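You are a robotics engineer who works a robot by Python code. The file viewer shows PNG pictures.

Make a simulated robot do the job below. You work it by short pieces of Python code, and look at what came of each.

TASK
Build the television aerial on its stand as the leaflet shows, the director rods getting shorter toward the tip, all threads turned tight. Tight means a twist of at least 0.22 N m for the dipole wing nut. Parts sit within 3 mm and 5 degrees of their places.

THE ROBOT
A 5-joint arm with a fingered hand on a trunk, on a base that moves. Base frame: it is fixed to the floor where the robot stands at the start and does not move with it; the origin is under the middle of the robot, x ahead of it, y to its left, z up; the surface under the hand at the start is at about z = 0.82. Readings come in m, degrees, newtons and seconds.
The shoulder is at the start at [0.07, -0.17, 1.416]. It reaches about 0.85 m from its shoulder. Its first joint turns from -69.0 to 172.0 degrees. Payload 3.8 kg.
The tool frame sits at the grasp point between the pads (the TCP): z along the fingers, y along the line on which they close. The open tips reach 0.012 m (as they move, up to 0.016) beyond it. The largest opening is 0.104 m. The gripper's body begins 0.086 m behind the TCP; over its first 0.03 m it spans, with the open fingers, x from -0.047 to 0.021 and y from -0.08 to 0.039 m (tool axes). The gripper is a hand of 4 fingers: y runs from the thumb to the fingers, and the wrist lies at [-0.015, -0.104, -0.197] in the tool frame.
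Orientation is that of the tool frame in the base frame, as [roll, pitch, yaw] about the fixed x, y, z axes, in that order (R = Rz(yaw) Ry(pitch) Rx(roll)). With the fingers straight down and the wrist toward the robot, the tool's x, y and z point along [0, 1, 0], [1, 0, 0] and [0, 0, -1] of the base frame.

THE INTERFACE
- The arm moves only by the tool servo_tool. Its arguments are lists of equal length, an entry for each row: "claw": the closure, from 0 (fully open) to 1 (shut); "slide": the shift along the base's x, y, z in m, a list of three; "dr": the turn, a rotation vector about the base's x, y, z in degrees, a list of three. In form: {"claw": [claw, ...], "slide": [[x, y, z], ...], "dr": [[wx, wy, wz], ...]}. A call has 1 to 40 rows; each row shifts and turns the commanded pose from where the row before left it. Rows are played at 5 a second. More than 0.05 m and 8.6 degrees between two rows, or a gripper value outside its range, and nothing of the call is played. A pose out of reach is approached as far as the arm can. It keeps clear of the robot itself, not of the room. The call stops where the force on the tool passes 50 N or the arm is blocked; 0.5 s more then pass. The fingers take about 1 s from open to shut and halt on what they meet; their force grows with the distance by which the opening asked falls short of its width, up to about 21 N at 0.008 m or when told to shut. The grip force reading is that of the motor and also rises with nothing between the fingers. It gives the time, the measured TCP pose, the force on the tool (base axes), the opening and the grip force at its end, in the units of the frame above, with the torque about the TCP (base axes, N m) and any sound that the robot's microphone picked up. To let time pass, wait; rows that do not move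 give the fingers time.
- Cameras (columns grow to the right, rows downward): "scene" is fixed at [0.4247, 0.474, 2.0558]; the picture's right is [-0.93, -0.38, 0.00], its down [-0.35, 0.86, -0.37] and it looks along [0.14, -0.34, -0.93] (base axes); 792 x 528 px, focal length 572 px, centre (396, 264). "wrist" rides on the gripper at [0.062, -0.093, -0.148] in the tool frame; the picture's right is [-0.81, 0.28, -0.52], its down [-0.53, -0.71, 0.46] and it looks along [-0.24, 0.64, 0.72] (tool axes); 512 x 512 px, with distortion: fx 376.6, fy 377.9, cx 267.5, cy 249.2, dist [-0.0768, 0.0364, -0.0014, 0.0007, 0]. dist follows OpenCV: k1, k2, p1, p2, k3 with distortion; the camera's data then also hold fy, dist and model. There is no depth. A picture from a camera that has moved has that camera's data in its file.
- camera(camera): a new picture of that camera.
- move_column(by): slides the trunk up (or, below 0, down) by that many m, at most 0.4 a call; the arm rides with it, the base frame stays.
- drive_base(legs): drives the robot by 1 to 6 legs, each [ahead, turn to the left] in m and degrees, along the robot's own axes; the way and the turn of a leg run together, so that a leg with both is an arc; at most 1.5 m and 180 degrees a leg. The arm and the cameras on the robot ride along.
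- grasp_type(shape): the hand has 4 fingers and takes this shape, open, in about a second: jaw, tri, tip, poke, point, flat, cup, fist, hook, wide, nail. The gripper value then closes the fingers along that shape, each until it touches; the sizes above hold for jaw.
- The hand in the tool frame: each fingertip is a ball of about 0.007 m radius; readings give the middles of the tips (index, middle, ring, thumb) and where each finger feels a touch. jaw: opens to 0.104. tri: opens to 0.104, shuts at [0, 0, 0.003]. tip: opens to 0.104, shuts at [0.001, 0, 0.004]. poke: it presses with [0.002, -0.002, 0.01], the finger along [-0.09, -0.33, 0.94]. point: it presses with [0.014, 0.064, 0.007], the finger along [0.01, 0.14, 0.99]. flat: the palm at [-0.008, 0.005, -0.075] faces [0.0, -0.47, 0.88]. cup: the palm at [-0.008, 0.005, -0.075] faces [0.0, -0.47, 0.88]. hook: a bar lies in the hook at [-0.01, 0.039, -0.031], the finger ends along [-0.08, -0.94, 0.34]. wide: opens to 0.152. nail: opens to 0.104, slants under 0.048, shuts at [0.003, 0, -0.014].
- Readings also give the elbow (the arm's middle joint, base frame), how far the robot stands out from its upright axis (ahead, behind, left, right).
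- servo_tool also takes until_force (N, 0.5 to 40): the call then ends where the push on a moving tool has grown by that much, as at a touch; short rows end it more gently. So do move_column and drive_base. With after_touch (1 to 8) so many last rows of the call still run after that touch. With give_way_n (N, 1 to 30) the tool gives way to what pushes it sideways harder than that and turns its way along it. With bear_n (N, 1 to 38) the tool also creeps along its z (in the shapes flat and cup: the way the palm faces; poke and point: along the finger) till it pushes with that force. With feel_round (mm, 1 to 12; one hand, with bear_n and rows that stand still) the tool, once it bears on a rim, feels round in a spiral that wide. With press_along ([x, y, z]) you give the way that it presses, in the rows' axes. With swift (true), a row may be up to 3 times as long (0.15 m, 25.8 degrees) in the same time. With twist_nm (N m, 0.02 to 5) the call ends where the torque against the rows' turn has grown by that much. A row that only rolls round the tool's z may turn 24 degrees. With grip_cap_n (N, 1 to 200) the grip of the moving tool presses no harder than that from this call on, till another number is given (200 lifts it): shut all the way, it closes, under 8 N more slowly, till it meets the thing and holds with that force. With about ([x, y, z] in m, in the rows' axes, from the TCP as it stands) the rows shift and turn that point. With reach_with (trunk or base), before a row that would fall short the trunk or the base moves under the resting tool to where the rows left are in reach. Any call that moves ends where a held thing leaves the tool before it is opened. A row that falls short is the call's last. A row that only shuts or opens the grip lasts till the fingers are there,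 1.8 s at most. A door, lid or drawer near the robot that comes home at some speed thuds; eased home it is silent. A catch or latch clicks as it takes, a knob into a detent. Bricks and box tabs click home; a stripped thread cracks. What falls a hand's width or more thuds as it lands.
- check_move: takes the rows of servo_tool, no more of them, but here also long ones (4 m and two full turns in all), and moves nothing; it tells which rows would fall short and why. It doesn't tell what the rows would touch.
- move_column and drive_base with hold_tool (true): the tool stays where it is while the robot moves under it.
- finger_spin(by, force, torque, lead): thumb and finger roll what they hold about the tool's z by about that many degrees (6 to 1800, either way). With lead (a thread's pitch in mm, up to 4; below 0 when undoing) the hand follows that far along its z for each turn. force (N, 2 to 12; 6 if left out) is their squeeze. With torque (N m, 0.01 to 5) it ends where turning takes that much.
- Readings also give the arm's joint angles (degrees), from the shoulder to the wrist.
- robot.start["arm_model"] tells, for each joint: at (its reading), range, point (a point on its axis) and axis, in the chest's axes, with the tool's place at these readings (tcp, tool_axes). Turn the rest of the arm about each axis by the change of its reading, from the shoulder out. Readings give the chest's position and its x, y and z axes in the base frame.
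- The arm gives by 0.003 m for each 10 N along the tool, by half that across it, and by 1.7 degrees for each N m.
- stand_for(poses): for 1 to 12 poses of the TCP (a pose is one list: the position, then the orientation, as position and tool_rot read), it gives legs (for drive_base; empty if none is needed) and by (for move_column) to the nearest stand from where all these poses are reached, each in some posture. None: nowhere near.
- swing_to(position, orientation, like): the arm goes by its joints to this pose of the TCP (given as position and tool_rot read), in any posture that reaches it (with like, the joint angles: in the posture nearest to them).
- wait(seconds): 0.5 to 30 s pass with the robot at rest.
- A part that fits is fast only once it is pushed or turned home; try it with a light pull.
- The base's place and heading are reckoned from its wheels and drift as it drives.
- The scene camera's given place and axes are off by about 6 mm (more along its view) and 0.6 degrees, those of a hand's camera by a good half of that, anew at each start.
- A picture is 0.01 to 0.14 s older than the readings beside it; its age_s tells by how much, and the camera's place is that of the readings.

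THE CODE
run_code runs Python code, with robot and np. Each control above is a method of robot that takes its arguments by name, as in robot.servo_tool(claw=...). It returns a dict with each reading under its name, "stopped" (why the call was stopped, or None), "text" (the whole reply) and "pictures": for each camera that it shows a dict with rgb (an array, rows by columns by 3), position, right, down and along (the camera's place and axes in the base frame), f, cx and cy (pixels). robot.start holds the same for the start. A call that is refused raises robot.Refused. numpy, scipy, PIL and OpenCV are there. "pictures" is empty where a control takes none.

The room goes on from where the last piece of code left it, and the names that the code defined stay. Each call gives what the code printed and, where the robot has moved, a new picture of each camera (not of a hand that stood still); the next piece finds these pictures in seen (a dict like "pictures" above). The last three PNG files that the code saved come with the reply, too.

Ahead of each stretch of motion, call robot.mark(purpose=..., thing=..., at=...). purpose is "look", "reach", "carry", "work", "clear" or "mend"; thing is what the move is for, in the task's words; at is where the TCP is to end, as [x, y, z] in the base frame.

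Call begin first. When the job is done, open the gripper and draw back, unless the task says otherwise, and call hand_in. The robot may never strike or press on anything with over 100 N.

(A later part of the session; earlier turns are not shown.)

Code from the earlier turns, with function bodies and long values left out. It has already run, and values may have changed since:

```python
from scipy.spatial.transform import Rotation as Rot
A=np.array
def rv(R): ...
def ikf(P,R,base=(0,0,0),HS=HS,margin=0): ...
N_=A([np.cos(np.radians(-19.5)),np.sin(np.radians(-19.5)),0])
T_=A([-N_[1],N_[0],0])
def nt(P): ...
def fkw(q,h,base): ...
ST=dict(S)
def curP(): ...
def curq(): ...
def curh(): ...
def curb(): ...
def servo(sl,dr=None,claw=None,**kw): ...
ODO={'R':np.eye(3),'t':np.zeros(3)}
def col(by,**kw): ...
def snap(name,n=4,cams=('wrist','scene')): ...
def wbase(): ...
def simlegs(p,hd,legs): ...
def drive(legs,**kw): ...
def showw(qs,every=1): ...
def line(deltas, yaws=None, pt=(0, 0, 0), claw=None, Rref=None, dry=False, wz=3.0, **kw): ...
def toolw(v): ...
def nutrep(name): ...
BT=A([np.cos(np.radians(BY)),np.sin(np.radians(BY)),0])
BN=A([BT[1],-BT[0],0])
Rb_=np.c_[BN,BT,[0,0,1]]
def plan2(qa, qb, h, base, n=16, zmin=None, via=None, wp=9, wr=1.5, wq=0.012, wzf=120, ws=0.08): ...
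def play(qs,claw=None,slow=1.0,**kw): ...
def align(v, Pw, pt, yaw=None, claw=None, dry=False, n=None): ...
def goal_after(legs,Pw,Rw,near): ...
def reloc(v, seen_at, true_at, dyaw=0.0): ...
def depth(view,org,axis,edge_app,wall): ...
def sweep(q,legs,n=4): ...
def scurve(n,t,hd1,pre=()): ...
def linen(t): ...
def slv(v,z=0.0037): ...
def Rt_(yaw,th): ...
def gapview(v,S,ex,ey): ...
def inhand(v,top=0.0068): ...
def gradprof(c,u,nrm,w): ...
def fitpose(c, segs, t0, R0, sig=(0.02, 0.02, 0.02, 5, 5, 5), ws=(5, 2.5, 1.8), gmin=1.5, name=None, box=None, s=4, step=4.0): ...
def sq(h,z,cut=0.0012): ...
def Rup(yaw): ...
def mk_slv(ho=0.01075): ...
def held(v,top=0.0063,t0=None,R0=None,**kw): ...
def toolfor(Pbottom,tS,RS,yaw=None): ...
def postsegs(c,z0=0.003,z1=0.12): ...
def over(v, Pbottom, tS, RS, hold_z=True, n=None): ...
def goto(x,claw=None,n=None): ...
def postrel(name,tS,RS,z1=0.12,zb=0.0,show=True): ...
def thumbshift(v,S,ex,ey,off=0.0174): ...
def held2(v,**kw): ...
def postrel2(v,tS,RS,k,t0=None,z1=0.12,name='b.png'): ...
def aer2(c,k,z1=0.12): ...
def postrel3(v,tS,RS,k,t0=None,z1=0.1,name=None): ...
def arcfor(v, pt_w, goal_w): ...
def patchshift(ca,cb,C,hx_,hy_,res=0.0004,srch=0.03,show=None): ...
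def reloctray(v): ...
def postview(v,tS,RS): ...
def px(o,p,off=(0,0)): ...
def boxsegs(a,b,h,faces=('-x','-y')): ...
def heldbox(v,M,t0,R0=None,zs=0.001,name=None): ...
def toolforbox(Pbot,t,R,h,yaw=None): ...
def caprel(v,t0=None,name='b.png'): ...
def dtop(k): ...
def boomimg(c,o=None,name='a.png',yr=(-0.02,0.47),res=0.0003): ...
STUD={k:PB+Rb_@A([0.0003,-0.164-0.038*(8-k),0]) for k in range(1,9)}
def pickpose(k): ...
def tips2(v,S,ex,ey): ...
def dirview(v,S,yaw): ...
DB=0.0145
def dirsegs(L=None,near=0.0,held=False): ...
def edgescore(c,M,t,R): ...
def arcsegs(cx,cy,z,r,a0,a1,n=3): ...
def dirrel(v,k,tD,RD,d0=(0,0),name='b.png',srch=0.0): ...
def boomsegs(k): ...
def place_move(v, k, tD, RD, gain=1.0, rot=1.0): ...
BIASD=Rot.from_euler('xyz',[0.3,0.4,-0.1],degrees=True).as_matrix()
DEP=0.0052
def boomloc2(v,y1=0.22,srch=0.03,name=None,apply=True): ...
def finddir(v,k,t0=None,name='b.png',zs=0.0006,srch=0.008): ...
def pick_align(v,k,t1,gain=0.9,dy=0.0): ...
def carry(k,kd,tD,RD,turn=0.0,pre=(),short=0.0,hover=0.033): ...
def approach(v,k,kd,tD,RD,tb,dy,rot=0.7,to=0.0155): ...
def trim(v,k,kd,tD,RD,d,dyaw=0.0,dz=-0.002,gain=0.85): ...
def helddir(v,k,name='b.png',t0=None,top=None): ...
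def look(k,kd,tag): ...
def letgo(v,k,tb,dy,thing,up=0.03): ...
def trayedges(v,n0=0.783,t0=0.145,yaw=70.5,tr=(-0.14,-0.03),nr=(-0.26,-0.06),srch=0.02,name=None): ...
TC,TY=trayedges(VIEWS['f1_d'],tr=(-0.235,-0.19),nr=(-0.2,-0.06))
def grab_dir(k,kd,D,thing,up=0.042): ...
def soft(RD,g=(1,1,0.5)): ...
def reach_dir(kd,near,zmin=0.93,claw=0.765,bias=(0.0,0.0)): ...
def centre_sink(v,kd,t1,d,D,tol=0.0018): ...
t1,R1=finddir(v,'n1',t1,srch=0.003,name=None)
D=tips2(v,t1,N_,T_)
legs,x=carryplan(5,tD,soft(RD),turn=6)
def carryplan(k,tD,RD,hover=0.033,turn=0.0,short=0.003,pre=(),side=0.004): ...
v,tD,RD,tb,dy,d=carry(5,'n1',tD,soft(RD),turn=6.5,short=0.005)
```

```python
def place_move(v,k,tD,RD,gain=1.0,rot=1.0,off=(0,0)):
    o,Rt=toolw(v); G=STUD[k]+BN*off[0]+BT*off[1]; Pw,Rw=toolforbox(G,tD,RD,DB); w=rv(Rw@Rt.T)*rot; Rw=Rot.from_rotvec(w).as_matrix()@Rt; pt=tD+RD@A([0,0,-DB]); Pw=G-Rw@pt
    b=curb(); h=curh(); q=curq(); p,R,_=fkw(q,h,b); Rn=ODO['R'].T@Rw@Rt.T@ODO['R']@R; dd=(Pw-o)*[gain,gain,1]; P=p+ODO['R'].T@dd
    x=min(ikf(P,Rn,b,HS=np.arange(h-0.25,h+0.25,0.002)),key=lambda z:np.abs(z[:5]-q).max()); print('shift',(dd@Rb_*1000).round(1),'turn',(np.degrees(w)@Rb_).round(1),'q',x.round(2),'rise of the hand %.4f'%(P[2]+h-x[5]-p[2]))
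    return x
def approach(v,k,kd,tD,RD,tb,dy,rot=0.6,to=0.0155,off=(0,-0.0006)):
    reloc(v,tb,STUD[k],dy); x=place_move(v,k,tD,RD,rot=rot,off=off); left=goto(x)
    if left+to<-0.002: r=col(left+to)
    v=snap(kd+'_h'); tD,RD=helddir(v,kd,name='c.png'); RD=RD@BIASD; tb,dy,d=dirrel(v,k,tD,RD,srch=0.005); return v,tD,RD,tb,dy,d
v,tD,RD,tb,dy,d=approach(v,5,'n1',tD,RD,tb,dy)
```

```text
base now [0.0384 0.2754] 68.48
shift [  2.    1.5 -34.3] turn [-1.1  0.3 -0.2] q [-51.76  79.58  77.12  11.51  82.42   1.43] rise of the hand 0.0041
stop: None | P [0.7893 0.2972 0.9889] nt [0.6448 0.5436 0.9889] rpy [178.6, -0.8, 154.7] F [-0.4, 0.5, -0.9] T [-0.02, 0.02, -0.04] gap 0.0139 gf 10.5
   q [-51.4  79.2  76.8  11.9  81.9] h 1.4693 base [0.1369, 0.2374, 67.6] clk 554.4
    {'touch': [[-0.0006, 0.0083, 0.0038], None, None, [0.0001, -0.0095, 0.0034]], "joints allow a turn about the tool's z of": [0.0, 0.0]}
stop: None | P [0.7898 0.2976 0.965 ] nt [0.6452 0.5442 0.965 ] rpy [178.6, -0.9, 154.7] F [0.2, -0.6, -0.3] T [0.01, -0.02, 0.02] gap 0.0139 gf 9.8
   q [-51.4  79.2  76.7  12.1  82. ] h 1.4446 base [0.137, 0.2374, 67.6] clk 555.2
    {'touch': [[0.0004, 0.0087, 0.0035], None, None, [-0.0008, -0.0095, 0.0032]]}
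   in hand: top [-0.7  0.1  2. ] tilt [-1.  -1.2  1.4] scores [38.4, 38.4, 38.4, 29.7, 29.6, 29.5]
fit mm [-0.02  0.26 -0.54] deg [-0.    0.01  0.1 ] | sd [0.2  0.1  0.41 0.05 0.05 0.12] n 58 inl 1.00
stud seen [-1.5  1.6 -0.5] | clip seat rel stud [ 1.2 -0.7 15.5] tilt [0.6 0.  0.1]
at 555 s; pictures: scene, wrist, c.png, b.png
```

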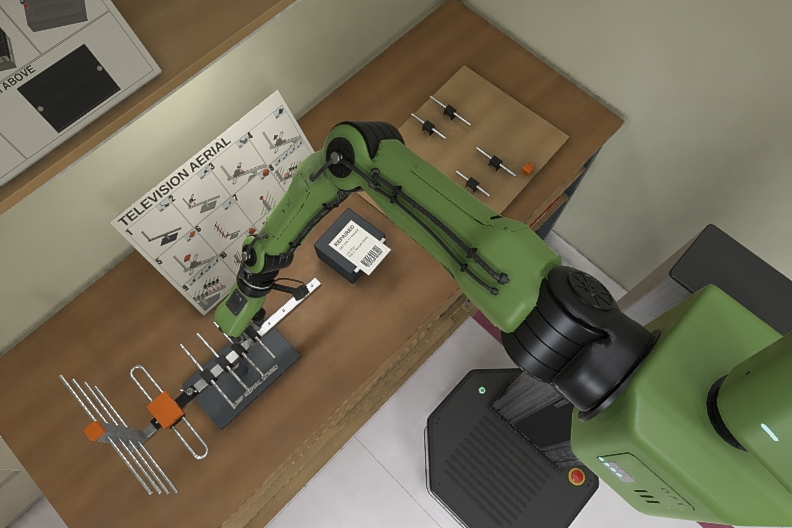

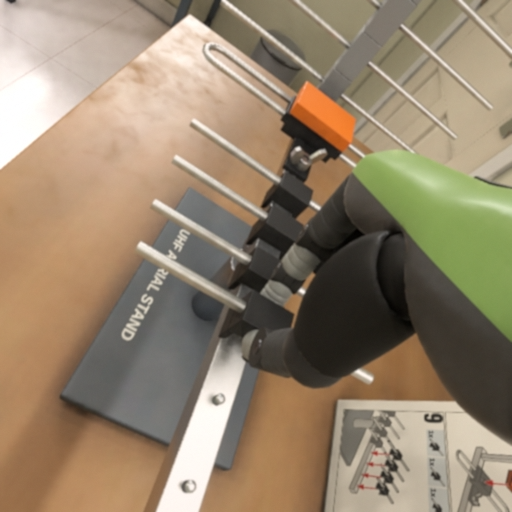

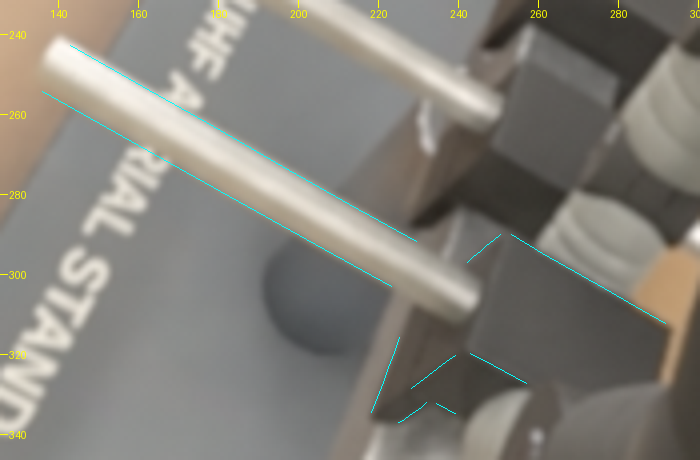

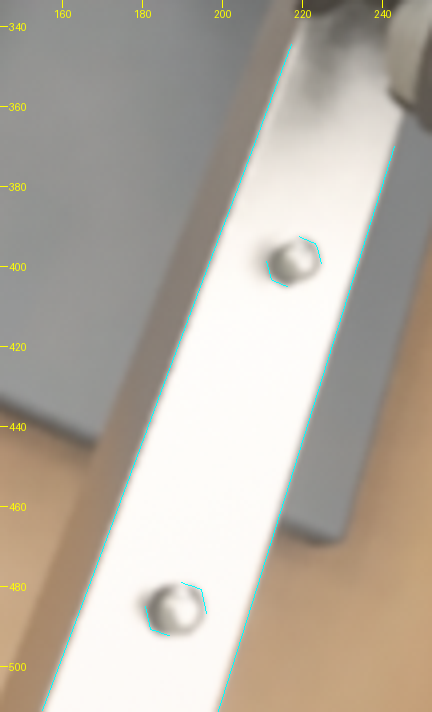

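```python
robot.mark(purpose='work',thing='fourth director rod',at=(curP()+[0,0,-0.015]).tolist())
r=col(-0.019,until_force=4.5); print(r.get('heard'))
v,tD,RD,tb,dy,d=look(5,'n1','j')
```

```text
stop: the force on the tool changed by as much as was asked; the commanded pose is now the measured one | P [0.79   0.2996 0.9496] nt [0.6447 0.5461 0.9496] rpy [178.6, -0.8, 154.7] F [-1.2, 0.4, 4.3] T [-0.05, 0.02, 0.02] gap 0.014 gf 10.5
   q [-51.4  79.4  76.8  12.1  82.2] h 1.4271 base [0.1369, 0.2374, 67.6] clk 557.0
    {'touch': [[0.0012, 0.009, 0.0036], None, None, [0.0012, -0.0091, 0.0025]], 'heard': 'snap'}
snap
   in hand: top [-0.9  0.5  2. ] tilt [-1.2 -1.   0.8] scores [38.3, 38.3, 38.2, 35.7, 28.9, 26.9]
fit mm [ 0.13  0.02 -0.77] deg [-0.    0.01  0.11] | sd [0.2  0.09 0.35 0.05 0.05 0.12] n 58 inl 1.00
stud seen [-0.7  0.6 -0.8] | clip seat rel stud [0.4 0.6 0.3] tilt [ 0.4  0.2 -0.6]
at 557 s; pictures: scene, wrist, c.png
```

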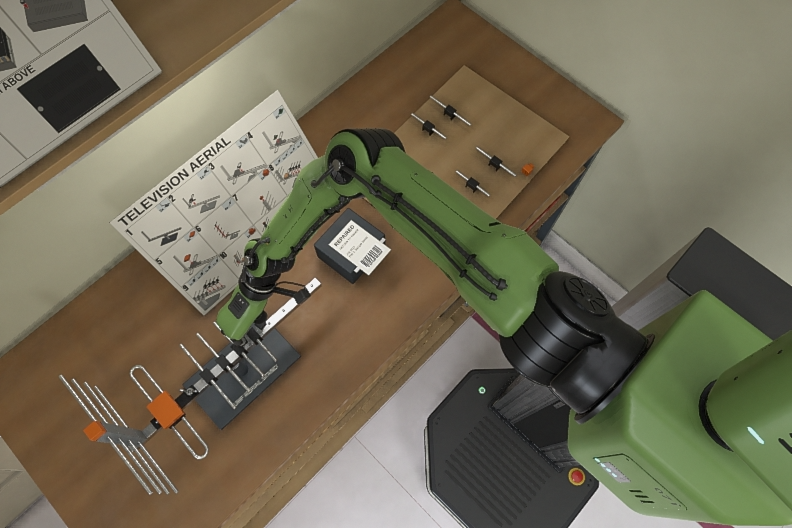

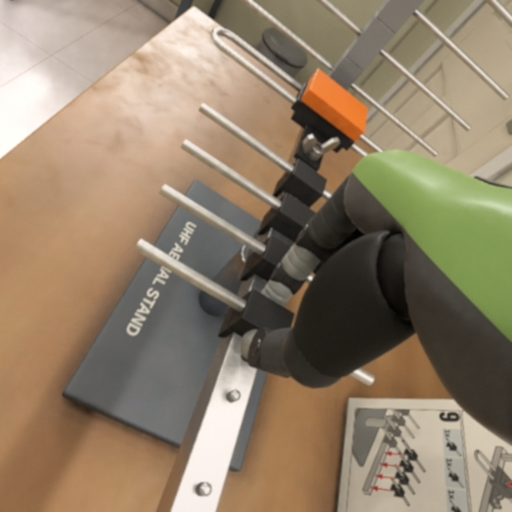

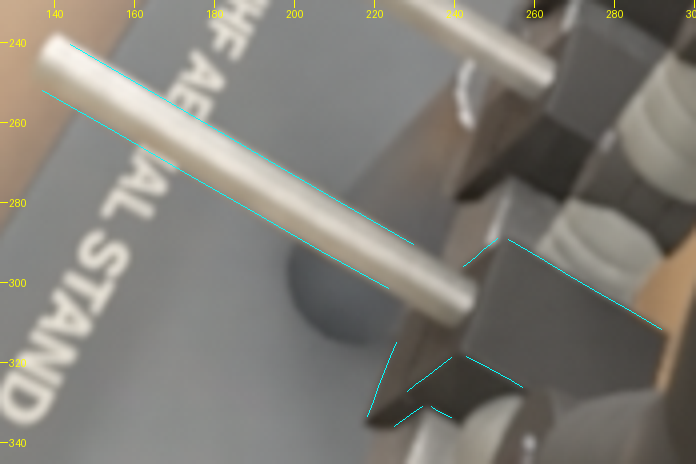

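```python
def letgo(v,k,tb,dy,thing,up=0.03):
    reloc(v,tb,STUD[k],dy); robot.mark(purpose='clear',thing=thing,at=(curP()+[0,0,up]).tolist())
    servo([[0,0,0]]*3,claw=[0.785]*3); print(ST['fingertips'],ST['touch']); col(up)
letgo(v,5,tb,dy,'fourth director rod',up=0.032)
Pg,Rw=pickpose('f4'); legs=[[-0.30,2],[-0.06,-20]]; x=goal_after(legs,Pg,Rw,[-57,77,44,58,60]); print(x,nt(simlegs(*wbase(),legs)[0])); sweep(curq(),legs)
robot.mark(purpose='reach',thing='fifth director rod',at=Pg.tolist())
r=drive(legs)
v=snap('f4_a')
```

```text
base now [0.0375 0.2779] 68.34
stop: None | P [0.7901 0.298  0.9516] nt [0.6453 0.5446 0.9516] rpy [178.6, -0.8, 154.7] F [-0.6, -1.1, -0.2] T [0.01, 0.05, 0.05] gap 0.0214 gf 0.1
   q [-51.4  79.5  76.7  12.2  82.3] h 1.4272 base [0.137, 0.2374, 67.6] clk 559.2
    {'mean force': [-0.79, -0.7, 0.97], 'touch': [[0.0013, 0.0289, -0.0027], None, None, None], "joints allow a turn about the tool's z of": [0.0, 0.0]}
[[0.0012, 0.0166, 0.005], [-0.0074, -0.0016, -0.0579], [-0.0252, -0.0055, -0.0649], [0.0009, -0.0181, 0.0032]] [[0.0013, 0.0289, -0.0027], None, None, None]
stop: None | P [0.7907 0.2986 0.9818] nt [0.6457 0.5454 0.9818] rpy [178.6, -0.8, 154.7] F [1.2, 0.2, 0.9] T [0.01, -0.03, -0.02] gap 0.0225 gf 0.0
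   q [-51.4  79.4  76.7  12.1  82.2] h 1.46 base [0.137, 0.2374, 67.6] clk 560.3
[-57.403   77.8446  37.3754  65.0014  61.0764   1.2673] [ 0.0226 -0.0807  0.    ]
sweep [[0.633, 0.56, 0.983], [0.629, 0.49, 0.983], [0.624, 0.42, 0.983], [0.62, 0.35, 0.983], [0.617, 0.281, 0.983], [0.617, 0.281, 0.983], [0.641, 0.214, 0.983], [0.658, 0.145, 0.983], [0.67, 0.075, 0.983], [0.675, 0.004, 0.983]]
stop: None | P [ 0.6311 -0.2547  0.9824] nt [ 0.6799 -0.0294  0.9824] rpy [178.6, -0.7, 136.1] F [0.2, -1.2, -0.3] T [0.0, -0.01, -0.02] gap 0.0225 gf 0.1
   q [-51.4  79.5  76.8  12.1  82.2] h 1.4601 base [-0.0094, -0.1027, 48.8] clk 563.9
   base by wheels [ 0.0218 -0.0919] hd 49.8 | by command [ 0.0226 -0.0807] hd 50.4
at 564 s; pictures: scene, wrist
```

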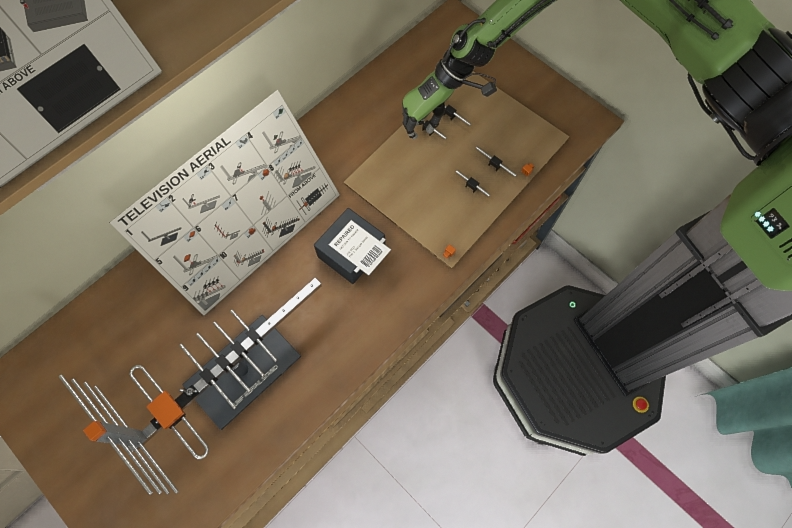

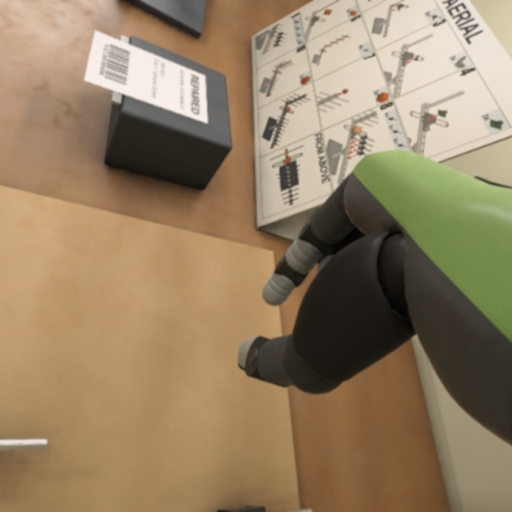

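```python
t_,yw=trayedges(v,*nt(TC)[:2],TY,tr=(-0.21,-0.14),nr=(-0.24,-0.02),name='c.png')
reloc(v,t_,TC,yw-TY)
x=goal_after([],Pg,Rw,[-57,77,44,58,60]); print(x,curh()); assert x[2]>31
r=play(plan2(curq(),x[:5],curh(),curb(),zmin=0.93),claw=0.74)
v=snap('f4_b0'); t1,R1=finddir(v,'f4',srch=0.01); d,D=pick_align(v,'f4',t1)
```

```text
fit mm [-0.99  0.24 -0.  ] deg [-0.    0.    0.19] | sd [0.29 0.22 0.1  0.02 0.02 0.07] n 68 inl 1.00
[0.789  0.1537 0.8295] 70.77
base now [ 0.0269 -0.091 ] 50.66
[-57.3788  77.5359  39.8592  62.3517  61.0236   1.2769] 1.4601
stop: None | P [ 0.6114 -0.4315  1.0375] nt [ 0.7204 -0.2027  1.0375] rpy [179.9, 0.1, 158.8] F [-0.1, 0.5, -0.4] T [0.03, 0.0, 0.01] gap 0.0267 gf 0.0
   q [-57.2  77.3  39.2  62.9  61. ] h 1.46 base [-0.0094, -0.1027, 48.7] clk 565.8
    {"joints allow a turn about the tool's z of": [0.0, 0.0]}
fit mm [-0.43  0.12  0.04] deg [ 0.    0.   -0.41] | sd [0.2  0.24 0.59 0.05 0.05 0.9 ] n 17 inl 1.00
seen [0.6 1.1 0. ] yaw 70.3
index, thumb rel top [[2.1, 16.7, 178.4], [2.4, -25.0, 179.0]] yaw/lean [70.5  0.1]
at 566 s; pictures: scene, wrist, c.png, b.png
```

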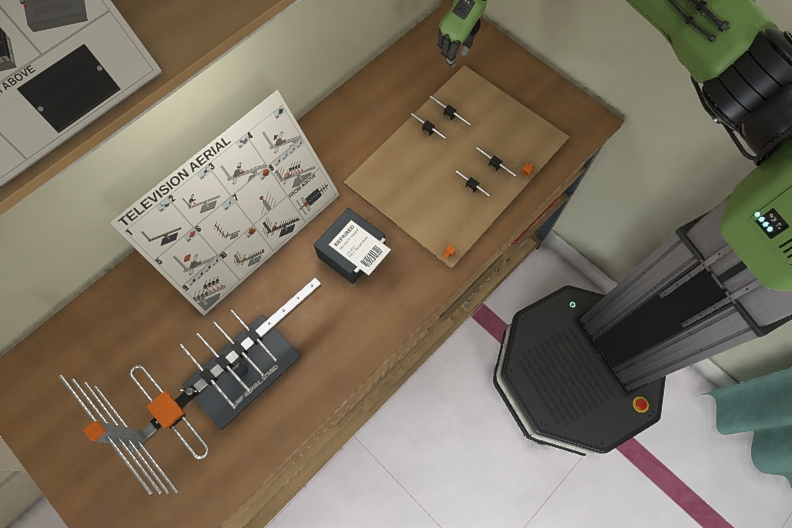

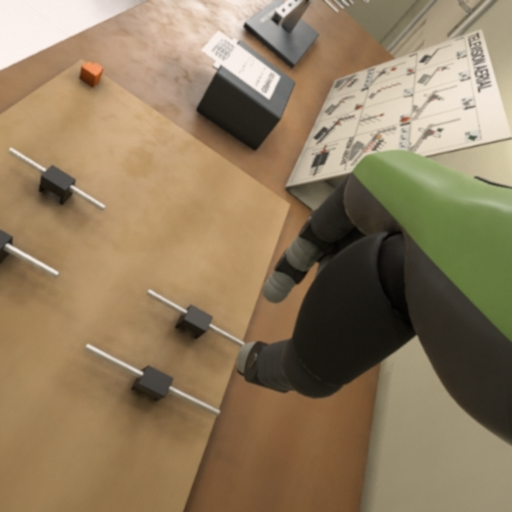

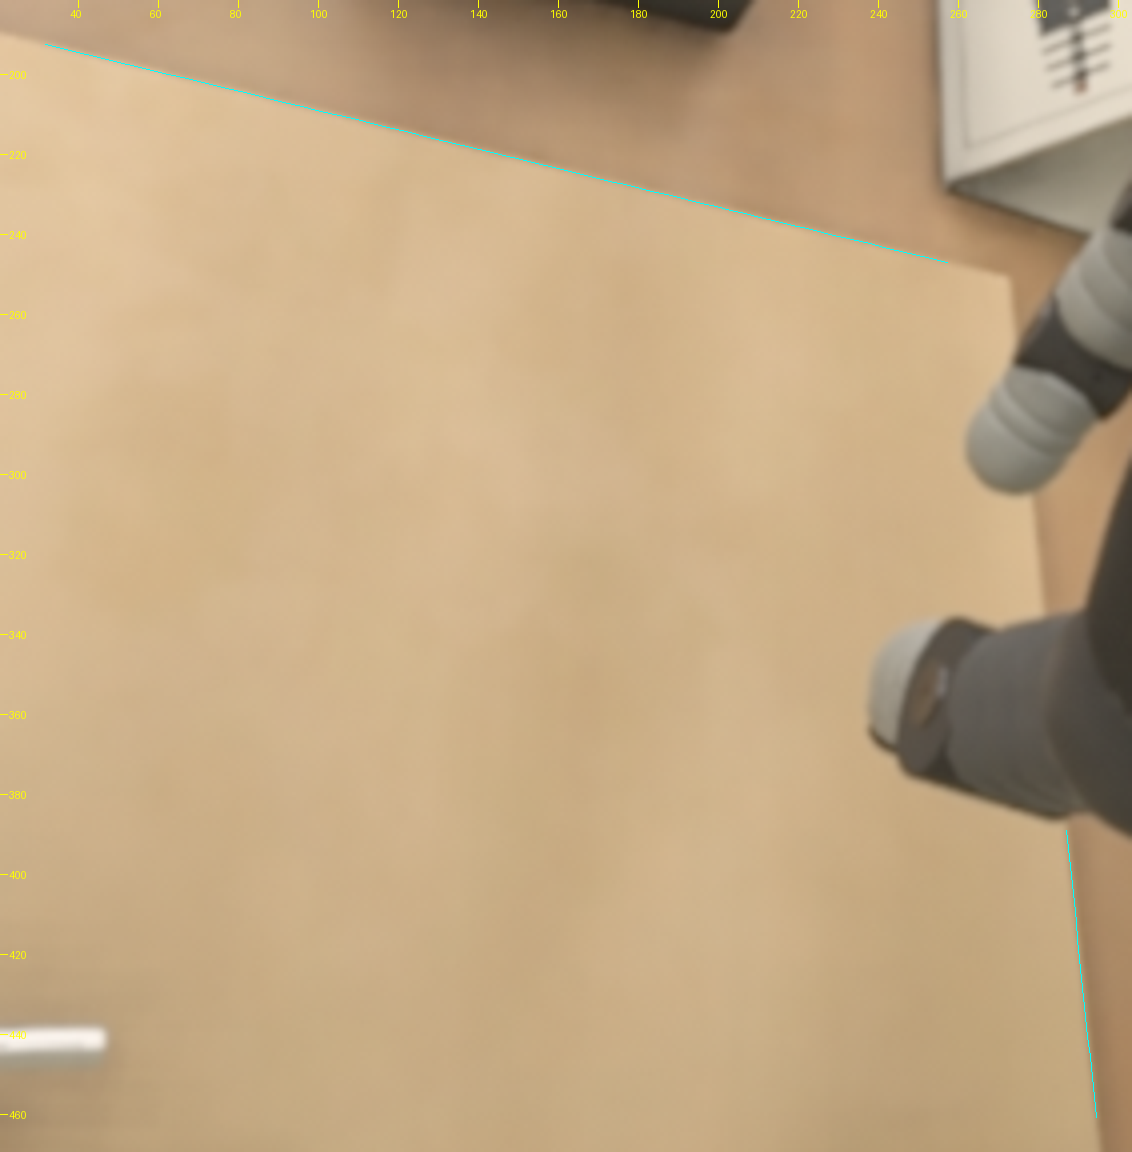

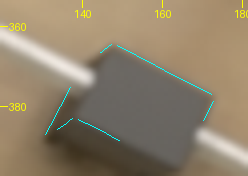

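```python
def centre_sink(v,kd,t1,d,D,tol=0.0018):
    reloc(v,t1,dtop(kd)); t1=dtop(kd)+[0,0,t1[2]-dtop(kd)[2]]
    if np.abs(nt(d)[:2]).max()>tol:
        dl=ODO['R'].T@(d*0.9); line([dl*s for s in (0.5,1)])
        v=snap(kd+'_c'); t1,R1=finddir(v,kd,t1,srch=0.004,name=None); d,D=pick_align(v,kd,t1)
    if np.abs(nt(d)[:2]).max()<0.0028:
        col(-(D[:,2].mean()+curP()[2]-0.003-0.8562)/2-DEP,until_force=3)
        v=snap(kd+'_d'); t1,R1=finddir(v,kd,t1,srch=0.003,name=None); D=tips2(v,t1,N_,T_); print('by TCP',curP()[2]-0.003-0.8562)
        D[:,2]=(D[:,2].mean()+curP()[2]-0.003-0.8562)/2
    return v,t1,D
reloc(v,t1,dtop('f4'))
r=col(-D[:,2].mean()+0.013)
v=snap('f4_b'); t1,R1=finddir(v,'f4',srch=0.005); d,D=pick_align(v,'f4',t1)
v,t1,D=centre_sink(v,'f4',t1,d,D)
```

```text
base now [ 0.0274 -0.091 ] 50.65
stop: None | P [ 0.6108 -0.4308  0.873 ] nt [ 0.7196 -0.2022  0.873 ] rpy [-180.0, 0.0, 158.8] F [-0.2, 0.5, 0.5] T [-0.01, -0.01, 0.04] gap 0.0267 gf 0.0
   q [-57.3  77.2  39.5  62.4  61. ] h 1.2967 base [-0.0094, -0.1027, 48.7] clk 568.2
fit mm [-0.02 -0.35  0.09] deg [-0.    0.   -0.12] | sd [0.2  0.34 0.53 0.05 0.05 0.52] n 24 inl 1.00
seen [-0.  -0.4  0.1] yaw 70.6
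index, thumb rel top [[1.0, 15.8, 13.3], [1.2, -25.9, 14.0]] yaw/lean [70.3  0.1]
base now [ 0.0267 -0.09  ] 50.65
yaw/lean [(np.float64(68.7), np.float64(0.1)), (np.float64(68.7), np.float64(0.1)), (np.float64(68.7), np.float64(0.3)), (np.float64(68.7), np.float64(0.3))] max dq 0.3
stop: None | P [ 0.6123 -0.4267  0.8713] nt [ 0.7196 -0.1978  0.8713] rpy [180.0, -0.1, 158.9] F [0.4, 0.0, 0.3] T [-0.04, -0.01, -0.02] gap 0.0267 gf 0.0
   q [-57.3  77.5  40.3  61.8  61.3] h 1.2966 base [-0.0094, -0.1027, 48.7] clk 569.1
    {"joints allow a turn about the tool's z of": [0.0, 0.0]}
fit mm [-0.46 -0.42  0.02] deg [-0.    0.   -0.08] | sd [0.2  0.32 0.52 0.05 0.05 0.51] n 24 inl 1.00
seen [0.5 0.6 0.1] yaw 70.6
index, thumb rel top [[0.2, 20.3, 11.9], [0.5, -21.4, 12.5]] yaw/lean [70.5  0.1]
stop: None | P [ 0.6131 -0.4261  0.8547] nt [ 0.7202 -0.197   0.8547] rpy [180.0, -0.2, 158.9] F [-0.1, -0.2, -0.7] T [0.02, 0.0, 0.03] gap 0.0267 gf 0.0
   q [-57.3  77.6  40.1  62.1  61.3] h 1.2786 base [-0.0094, -0.1027, 48.7] clk 570.9
fit mm [-0.54 -0.21 -0.03] deg [-0.    0.   -0.02] | sd [0.2  0.34 0.49 0.05 0.05 0.45] n 27 inl 1.00
seen [1.  0.4 0.1] yaw 70.7
index, thumb rel top [[0.4, 20.1, -5.4], [0.8, -21.6, -4.8]] yaw/lean [70.5  0.1]
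by TCP -0.0044999999999999485
at 571 s; pictures: scene, wrist, b.png
```

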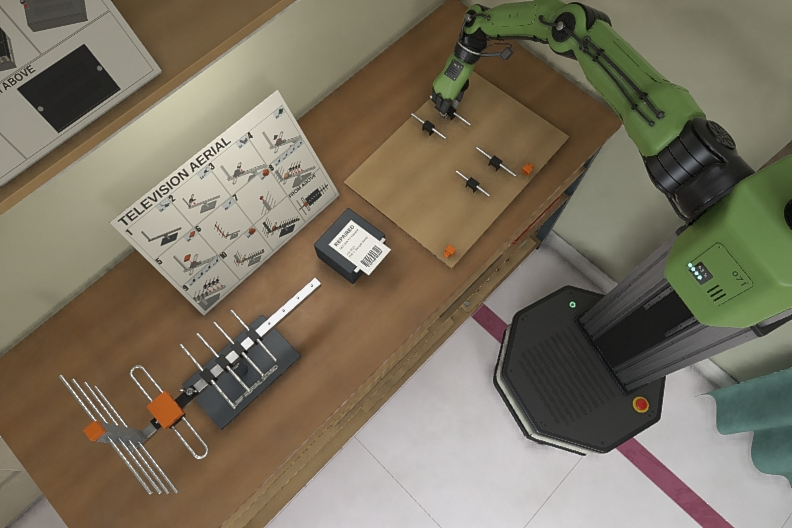

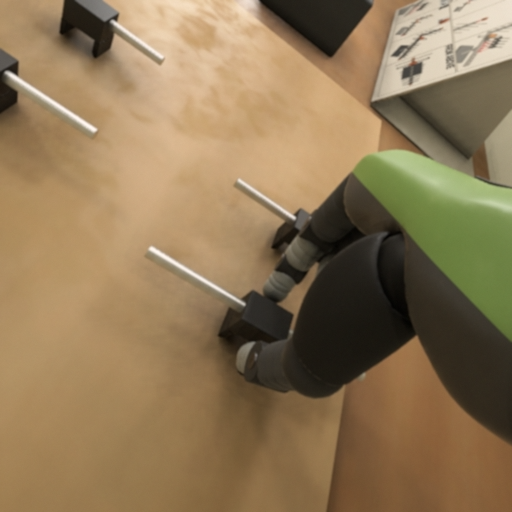

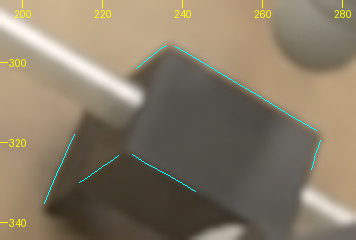

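```python
v,tD,RD=grab_dir(4,'f4',D,'fifth director rod',up=0.045)
legs,x=carryplan(4,tD,soft(RD),turn=0,pre=[[0.04,17.5]],short=0.004,side=0.005); sweep(x,legs)
showw(plan2(curq(),x[:5],curh(),curb(),via=A([0,0,0.03])),2)
```

```text
stop: None | P [ 0.6127 -0.4261  0.8546] nt [ 0.7198 -0.1971  0.8546] rpy [180.0, -0.2, 158.9] F [0.9, -0.2, 1.3] T [0.02, 0.01, -0.02] gap 0.0142 gf 9.7
   q [-57.3  77.5  40.1  62.   61.3] h 1.2787 base [-0.0094, -0.1027, 48.7] clk 572.4
    {'mean force': [0.2, -0.2, -0.03], 'touch': [[0.001, 0.0092, 0.0039], None, None, [-0.0005, -0.009, 0.0027]], "joints allow a turn about the tool's z of": [0.0, 0.0]}
stop: None | P [ 0.6105 -0.4256  0.8974] nt [ 0.7176 -0.1974  0.8974] rpy [180.0, -0.1, 158.9] F [-0.7, -1.0, 0.6] T [-0.02, 0.02, 0.02] gap 0.0142 gf 10.2
   q [-57.3  77.4  40.4  61.7  61.2] h 1.3233 base [-0.0094, -0.1027, 48.7] clk 573.5
    {'touch': [[0.0, 0.0094, 0.0042], None, None, [0.001, -0.0095, 0.0034]]}
[[0.0005, 0.0141, 0.0037], [-0.0077, -0.0019, -0.0586], [-0.0245, -0.0035, -0.0661], [0.0009, -0.0142, 0.0034]] [[0.0, 0.0094, 0.0042], None, None, [0.001, -0.0095, 0.0034]]
   in hand: top [-1.3  0.5  2.2] tilt [-3.3 -0.7  2. ] scores [42.7, 42.7, 42.6, 38.9, 31.6, 31.5]
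[[0.04, 17.5], [0.12, 0.0]] [-50.429 106.637  75.716  12.979 108.689   1.324] base [0.039 0.068] 68.1
sweep [[0.73, 0.156, 0.983], [0.712, 0.219, 0.983], [0.689, 0.279, 0.983], [0.662, 0.339, 0.983], [0.631, 0.395, 0.983], [0.631, 0.395, 0.983], [0.632, 0.425, 0.983], [0.633, 0.455, 0.983], [0.634, 0.485, 0.983], [0.636, 0.515, 0.983]]
[-57.  77.  40.  62.  61.] tcp [ 0.721 -0.17   0.898] yaw 70 lean 0 knuckle [ 0.721 -0.12   0.938] cam [ 0.659 -0.263  1.046]
[-57.  81.  44.  60.  65.] tcp [ 0.725 -0.13   0.907] yaw 71 lean 1 knuckle [ 0.725 -0.08   0.947] cam [ 0.667 -0.225  1.055]
[-56.  84.  48.  57.  68.] tcp [ 0.728 -0.088  0.916] yaw 71 lean 3 knuckle [ 0.729 -0.039  0.957] cam [ 0.673 -0.186  1.064]
[-54.  87.  52.  53.  73.] tcp [ 0.73  -0.047  0.926] yaw 71 lean 3 knuckle [0.732 0.002 0.967] cam [ 0.676 -0.144  1.074]
[-53.  90.  56.  47.  78.] tcp [ 0.732 -0.005  0.935] yaw 68 lean 3 knuckle [0.736 0.044 0.977] cam [ 0.674 -0.101  1.083]
[-52.  94.  61.  40.  84.] tcp [0.733 0.037 0.945] yaw 65 lean 3 knuckle [0.739 0.085 0.986] cam [ 0.668 -0.055  1.092]
[-51.  97.  66.  32.  91.] tcp [0.733 0.078 0.956] yaw 60 lean 3 knuckle [0.743 0.125 0.997] cam [ 0.66  -0.008  1.103]
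[-50. 102.  71.  23. 100.] tcp [0.732 0.118 0.969] yaw 54 lean 2 knuckle [0.746 0.164 1.01 ] cam [0.649 0.04  1.115]
[-50. 107.  76.  13. 109.] tcp [0.73  0.156 0.983] yaw 48 lean 3 knuckle [0.748 0.2   1.026] cam [0.635 0.086 1.126]
at 574 s; pictures: scene, wrist, b.png
```

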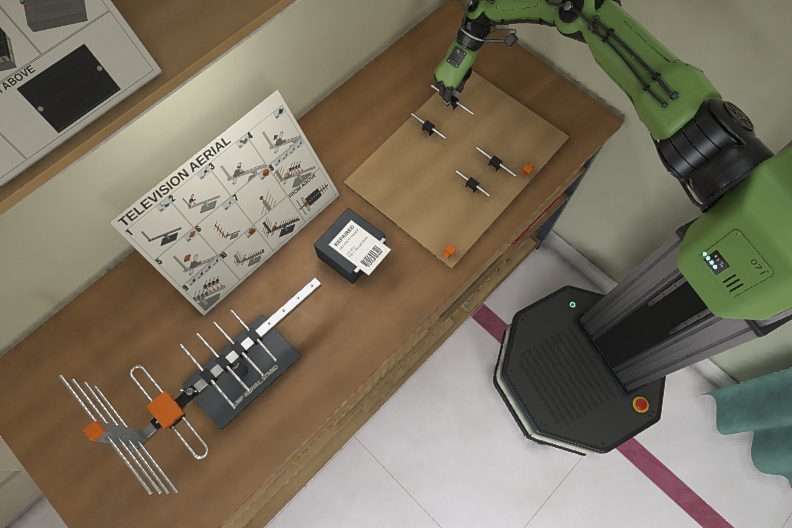

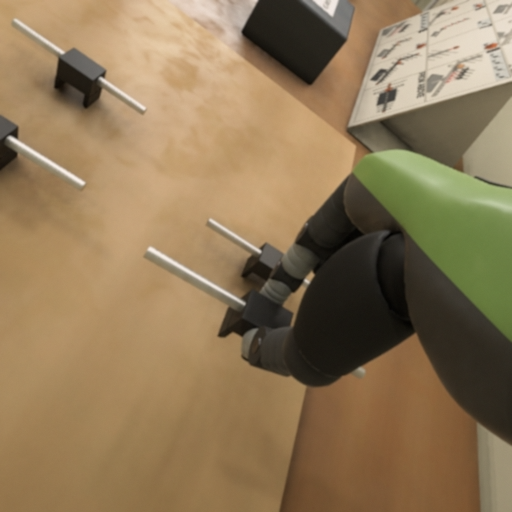

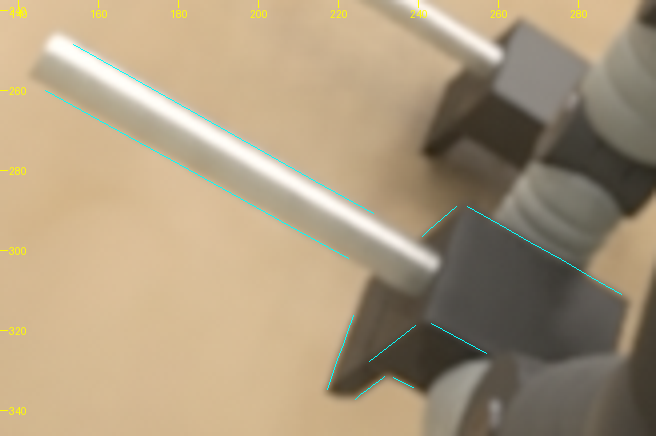

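```python
def carry(k,kd,tD,RD,turn=0.0,pre=(),short=0.0,hover=0.033,side=0.004):
    legs,x=carryplan(k,tD,RD,turn=turn,pre=pre,short=short,hover=hover,side=side)
    r=play(plan2(curq(),x[:5],curh(),curb(),via=A([0,0,0.03])))
    if any(abs(l[0])>1e-6 or abs(l[1])>1e-6 for l in legs): r=drive(legs)
    v=snap(kd+'_g'); tD,RD=helddir(v,kd,name='c.png'); RD=RD@BIASD
    tb,dy,d=dirrel(v,k,tD,RD,srch=0.018); return v,tD,RD,tb,dy,d
v,tD,RD,tb,dy,d=carry(4,'f4',tD,soft(RD,(0.4,1,0.5)),turn=0,pre=[[0.04,17.5]],short=0.005,side=0.005)
```

```text
[[0.04, 17.5], [0.116, 0.0]] [-52.254 109.015  74.406  14.324 111.101   1.323] base [0.039 0.064] 68.1
stop: None | P [ 0.74   -0.1218  0.9847] nt [0.7382 0.1322 0.9847] rpy [179.1, -0.6, 137.0] F [-0.7, -0.1, 0.5] T [0.0, -0.01, 0.02] gap 0.0142 gf 10.3
   q [-52.3 109.4  73.9  15.3 111.3] h 1.3214 base [-0.0094, -0.1027, 48.7] clk 576.3
    {'touch': [[0.0008, 0.009, 0.0045], None, None, [0.0008, -0.0093, 0.0032]], "joints allow a turn about the tool's z of": [0.0, 0.0]}
stop: None | P [0.7744 0.2627 0.9853] nt [0.6423 0.5061 0.9853] rpy [178.9, -0.7, 155.8] F [-0.2, 1.1, -1.1] T [0.01, 0.02, 0.04] gap 0.0142 gf 10.0
   q [-52.  109.   74.   15.2 111. ] h 1.3232 base [0.0559, 0.0425, 67.5] clk 579.0
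    {'touch': [[0.0013, 0.0086, 0.004], None, None, [0.0009, -0.0092, 0.0032]]}
   base by wheels [0.0372 0.0681] hd 69.3 | by command [0.0395 0.0657] hd 68.1
   in hand: top [-1.4  0.1  2.2] tilt [-1.6 -0.8 -0.8] scores [43.6, 43.2, 43.1, 34.9, 34.7, 28.6]
fit mm [ 0.78 -0.28 -0.79] deg [-0.    0.   -0.39] | sd [0.22 0.1  0.48 0.05 0.05 0.14] n 53 inl 1.00
stud seen [ 8.7 -5.7 -0.8] | clip seat rel stud [-1.6  1.5 34.7] tilt [-0.1  0.2 -1. ]
at 579 s; pictures: scene, wrist, c.png, b.png
```

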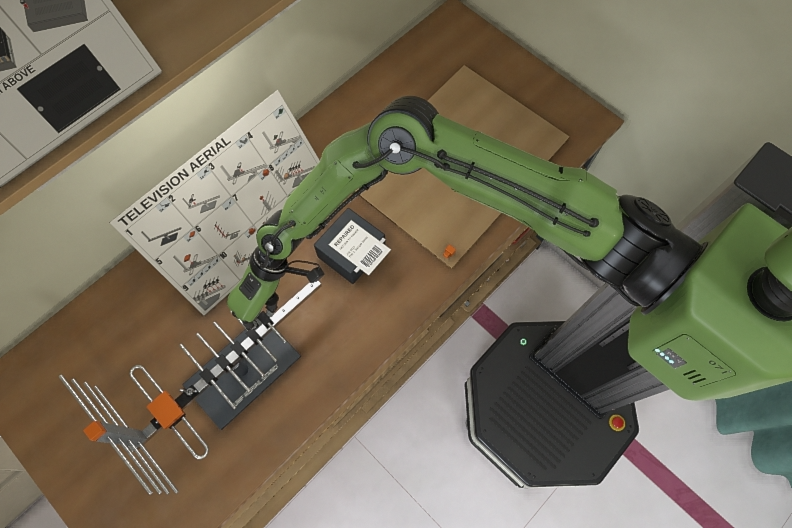

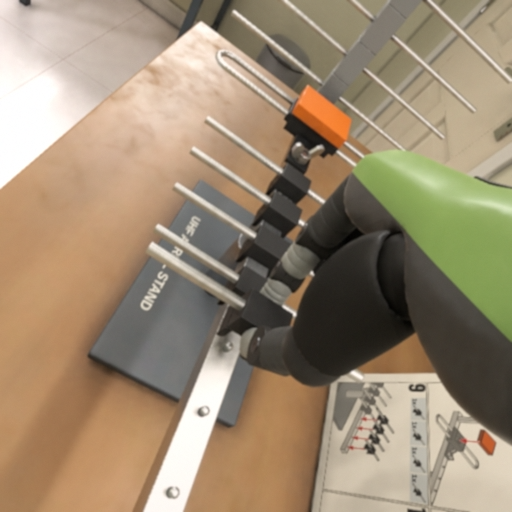

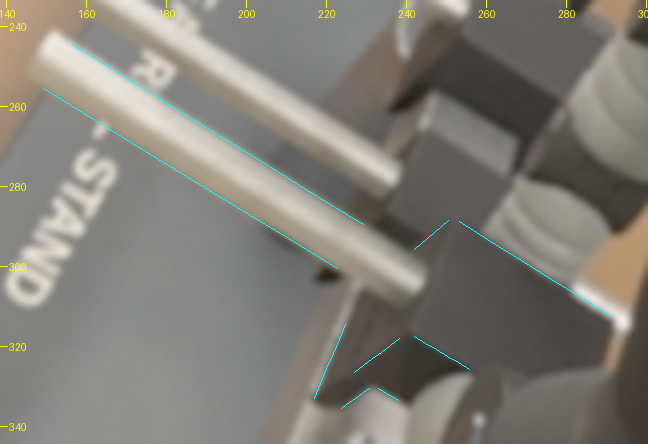

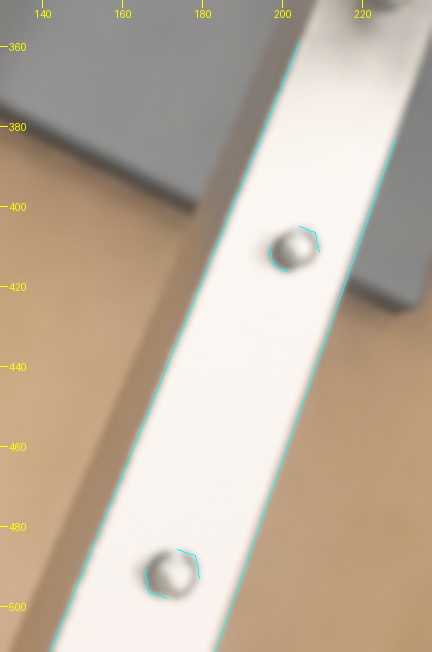

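```python
reloc(v,tb,STUD[4],dy)
r=col(-d[2]+0.0155)
v,tD,RD,tb,dy,d=look(4,'f4','h')
```

```text
base now [0.0342 0.0678] 68.54
stop: None | P [0.7729 0.2614 0.9658] nt [0.6413 0.5044 0.9658] rpy [178.8, -0.7, 155.8] F [0.7, -0.6, 0.0] T [0.02, -0.01, -0.02] gap 0.0142 gf 10.5
   q [-52.  109.1  74.   15.3 111.1] h 1.3036 base [0.0559, 0.0424, 67.5] clk 579.9
    {'touch': [[0.0007, 0.0089, 0.0038], None, None, [0.0016, -0.0084, 0.0028]]}
   in hand: top [-1.5  0.2  2.2] tilt [-1.7 -0.6 -0.1] scores [38.7, 38.7, 38.6, 30.8, 30.7, 26.5]
fit mm [-0.48 -0.23  0.43] deg [-0.    0.01  0.09] | sd [0.21 0.1  0.42 0.05 0.05 0.13] n 56 inl 1.00
stud seen [-1.3 -0.3  0.4] | clip seat rel stud [-1.4  1.1 16.5] tilt [-0.2  0.4 -0.4]
at 580 s; pictures: scene, wrist, c.png
```

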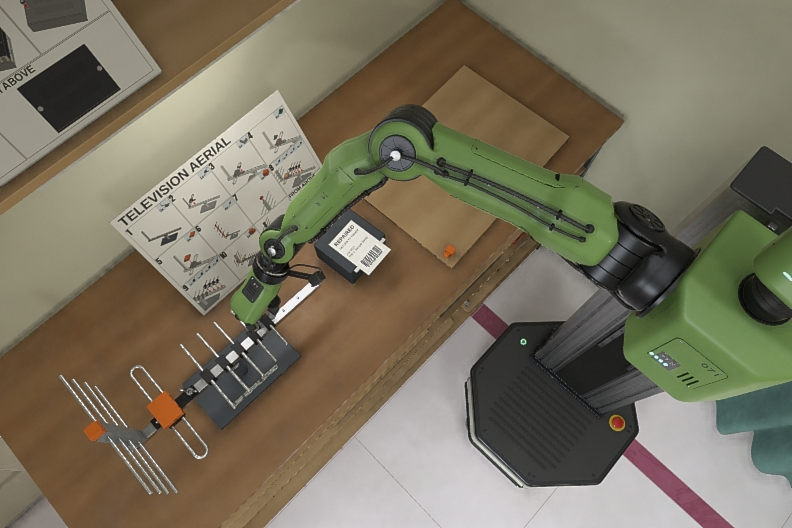

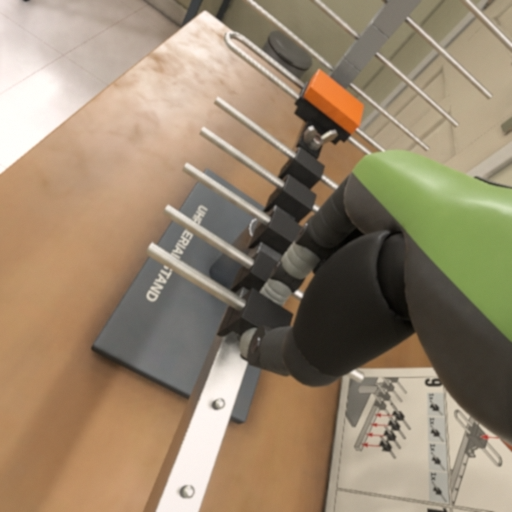

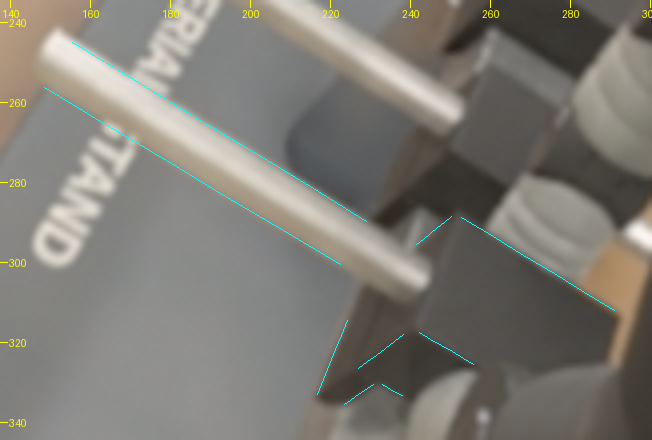

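```python
def creep(v,k,kd,tD,RD,tb,dy,off=(0,-0.0003)):
    reloc(v,tb,STUD[k],dy); o,Rt=toolw(v); bot=o+Rt@(tD+RD@A([0,0,-DB])); a=arcfor(v,bot,STUD[k]+BN*off[0]+BT*off[1]); print(a); drive([a]); return look(k,kd,'i')
v,tD,RD,tb,dy,d=creep(v,4,'f4',tD,RD,tb,dy)
if abs(d[0])<0.0016 and -0.0014<d[1]<0.0008:
    robot.mark(purpose='work',thing='fifth director rod',at=(curP()+[0,0,-0.015]).tolist())
    r=col(-d[2]-0.004,until_force=4.5); print(r.get('heard'))
    v,tD,RD,tb,dy,d=look(4,'f4','j')
```

```text
base now [0.0349 0.0671] 68.4
[ 0.0002 -0.1633]
stop: None | P [0.7747 0.2607 0.9659] nt [0.6432 0.5043 0.9659] rpy [178.8, -0.7, 155.6] F [-1.1, 0.6, 0.3] T [0.0, 0.04, -0.02] gap 0.0142 gf 9.9
   q [-52.  109.1  74.   15.3 111.1] h 1.3036 base [0.0559, 0.0424, 67.4] clk 580.6
    {'touch': [[0.001, 0.0093, 0.0036], None, None, [0.0011, -0.0085, 0.0032]]}
   base by wheels [0.0353 0.0671] hd 68.3 | by command [0.0349 0.0673] hd 68.2
   in hand: top [-1.5  0.2  2.2] tilt [-1.7 -0.6 -0.1] scores [38.6, 38.6, 38.6, 30.4, 30.3, 26.5]
fit mm [ 0.09  0.46 -1.07] deg [0.   0.01 0.03] | sd [0.21 0.09 0.4  0.05 0.05 0.13] n 57 inl 1.00
stud seen [ 1.4 -2.4 -1.1] | clip seat rel stud [-0.8  0.3 15.6] tilt [-0.1  0.6 -0.7]
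stop: the force on the tool changed by as much as was asked; the commanded pose is now the measured one | P [0.774  0.2602 0.9511] nt [0.6427 0.5036 0.9511] rpy [178.7, -0.6, 155.6] F [0.2, -0.1, 3.2] T [-0.04, 0.03, 0.03] gap 0.0142 gf 9.9
   q [-52.  109.1  73.8  15.4 111.1] h 1.288 base [0.0559, 0.0424, 67.4] clk 582.4
    {'touch': [[0.0015, 0.0088, 0.0045], None, None, [0.0011, -0.0089, 0.0031]], 'heard': 'snap'}
snap
   in hand: top [-1.3  0.4  2.3] tilt [-1.5 -1.   0.3] scores [40.1, 40.0, 40.0, 33.3, 32.3, 32.1]
fit mm [ 0.51 -0.3  -0.45] deg [-0.    0.01 -0.21] | sd [0.19 0.09 0.35 0.05 0.05 0.12] n 60 inl 1.00
stud seen [ 1.8 -1.1 -0.5] | clip seat rel stud [-0.1  0.   1.4] tilt [ 0. -0. -0.]
at 582 s; pictures: scene, wrist, c.png
```

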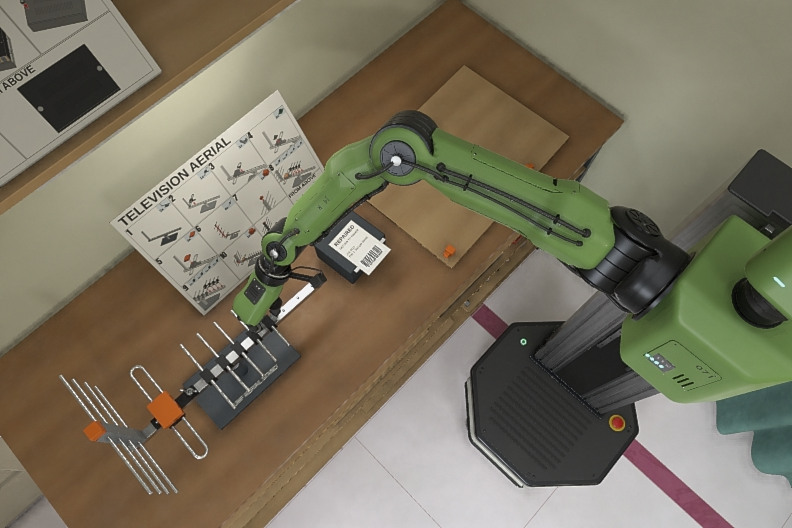

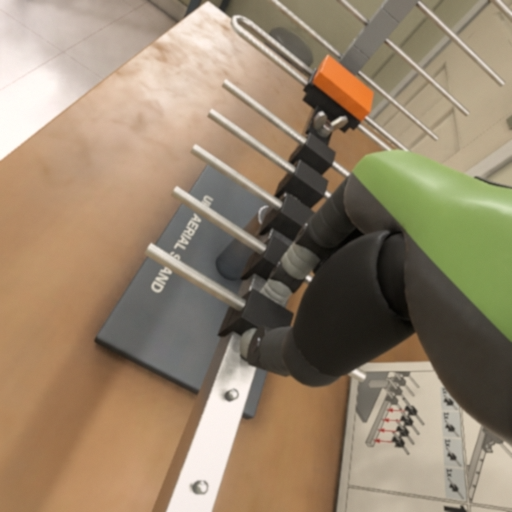

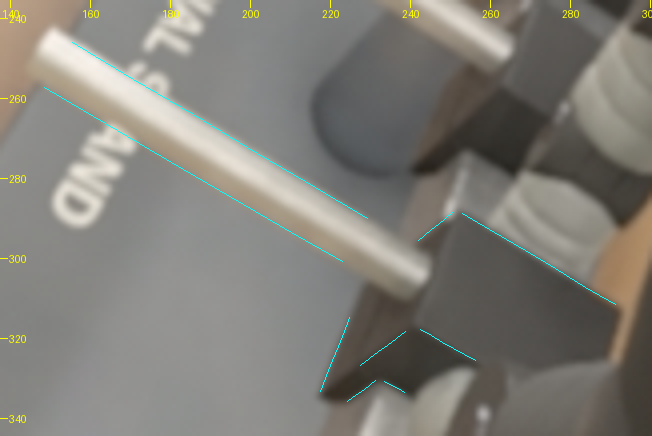

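```python
def letgo(v,k,tb,dy,thing,up=0.03):
    reloc(v,tb,STUD[k],dy); robot.mark(purpose='clear',thing=thing,at=(curP()+[0,0,up]).tolist())
    servo([[0,0,0]]*3,claw=[0.792]*3); print(ST['fingertips'],ST['touch']); col(up)
reloc(v,tb,STUD[4],dy)
Pg,Rw=pickpose('n2'); legs=[[-0.15,-8]]; x=goal_after(legs,Pg,Rw,[-57,52,60,35,45]); print(x,nt(simlegs(*wbase(),legs)[0]))
letgo(v,4,STUD[4],0,'fifth director rod',up=x[5]+0.028-curh())
robot.mark(purpose='reach',thing='sixth director rod',at=Pg.tolist())
r=drive(legs)
v=snap('n2_a'); t_,dy=boomloc2(v,y1=0.11,name='b.png')
```

```text
base now [0.0338 0.0669] 68.43
[-58.2799  51.3786  61.6527  36.101   43.061    1.4407] [ 0.0179 -0.0822  0.    ]
base now [0.0338 0.0669] 68.43
stop: None | P [0.7742 0.2609 0.9508] nt [0.6427 0.5044 0.9508] rpy [178.7, -0.6, 155.6] F [0.0, -1.1, 0.1] T [0.05, 0.03, 0.02] gap 0.0196 gf 0.1
   q [-52.  109.   73.9  15.3 111. ] h 1.2868 base [0.0559, 0.0424, 67.4] clk 583.8
    {'mean force': [-0.14, -0.37, 1.19], 'touch': [[0.0017, 0.0284, -0.0032], None, None, None], "joints allow a turn about the tool's z of": [0.0, 0.0]}
[[0.0016, 0.0167, 0.0042], [-0.0077, -0.0019, -0.0586], [-0.0245, -0.0035, -0.0661], [0.001, -0.0184, 0.003]] [[0.0017, 0.0284, -0.0032], None, None, None]
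stop: None | P [0.7729 0.2611 1.1312] nt [0.6414 0.5041 1.1312] rpy [178.7, -0.6, 155.6] F [0.9, -0.5, 0.5] T [0.01, 0.04, 0.01] gap 0.0204 gf 0.0
   q [-52.  109.   74.   15.2 111. ] h 1.4681 base [0.0559, 0.0424, 67.4] clk 586.2
stop: None | P [0.733  0.0236 1.1308] nt [0.6831 0.2669 1.1308] rpy [178.8, -0.8, 147.2] F [-0.7, -0.9, 0.3] T [0.02, 0.01, 0.01] gap 0.0203 gf 0.0
   q [-52.  109.1  73.9  15.4 111.1] h 1.4682 base [-0.0078, -0.0889, 59.2] clk 588.1
   base by wheels [ 0.0205 -0.0789] hd 60.1 | by command [ 0.0181 -0.0822] hd 60.4
fit mm [-0.1   0.54 -0.04] deg [-0.    0.   -0.19] | sd [0.22 0.32 0.3  0.02 0.02 0.2 ] n 32 inl 1.00
tip seen [-4.1 -5.2 -0. ] dyaw 0.21
base now [ 0.0207 -0.0751] 60.22
at 588 s; pictures: scene, wrist, b.png
```

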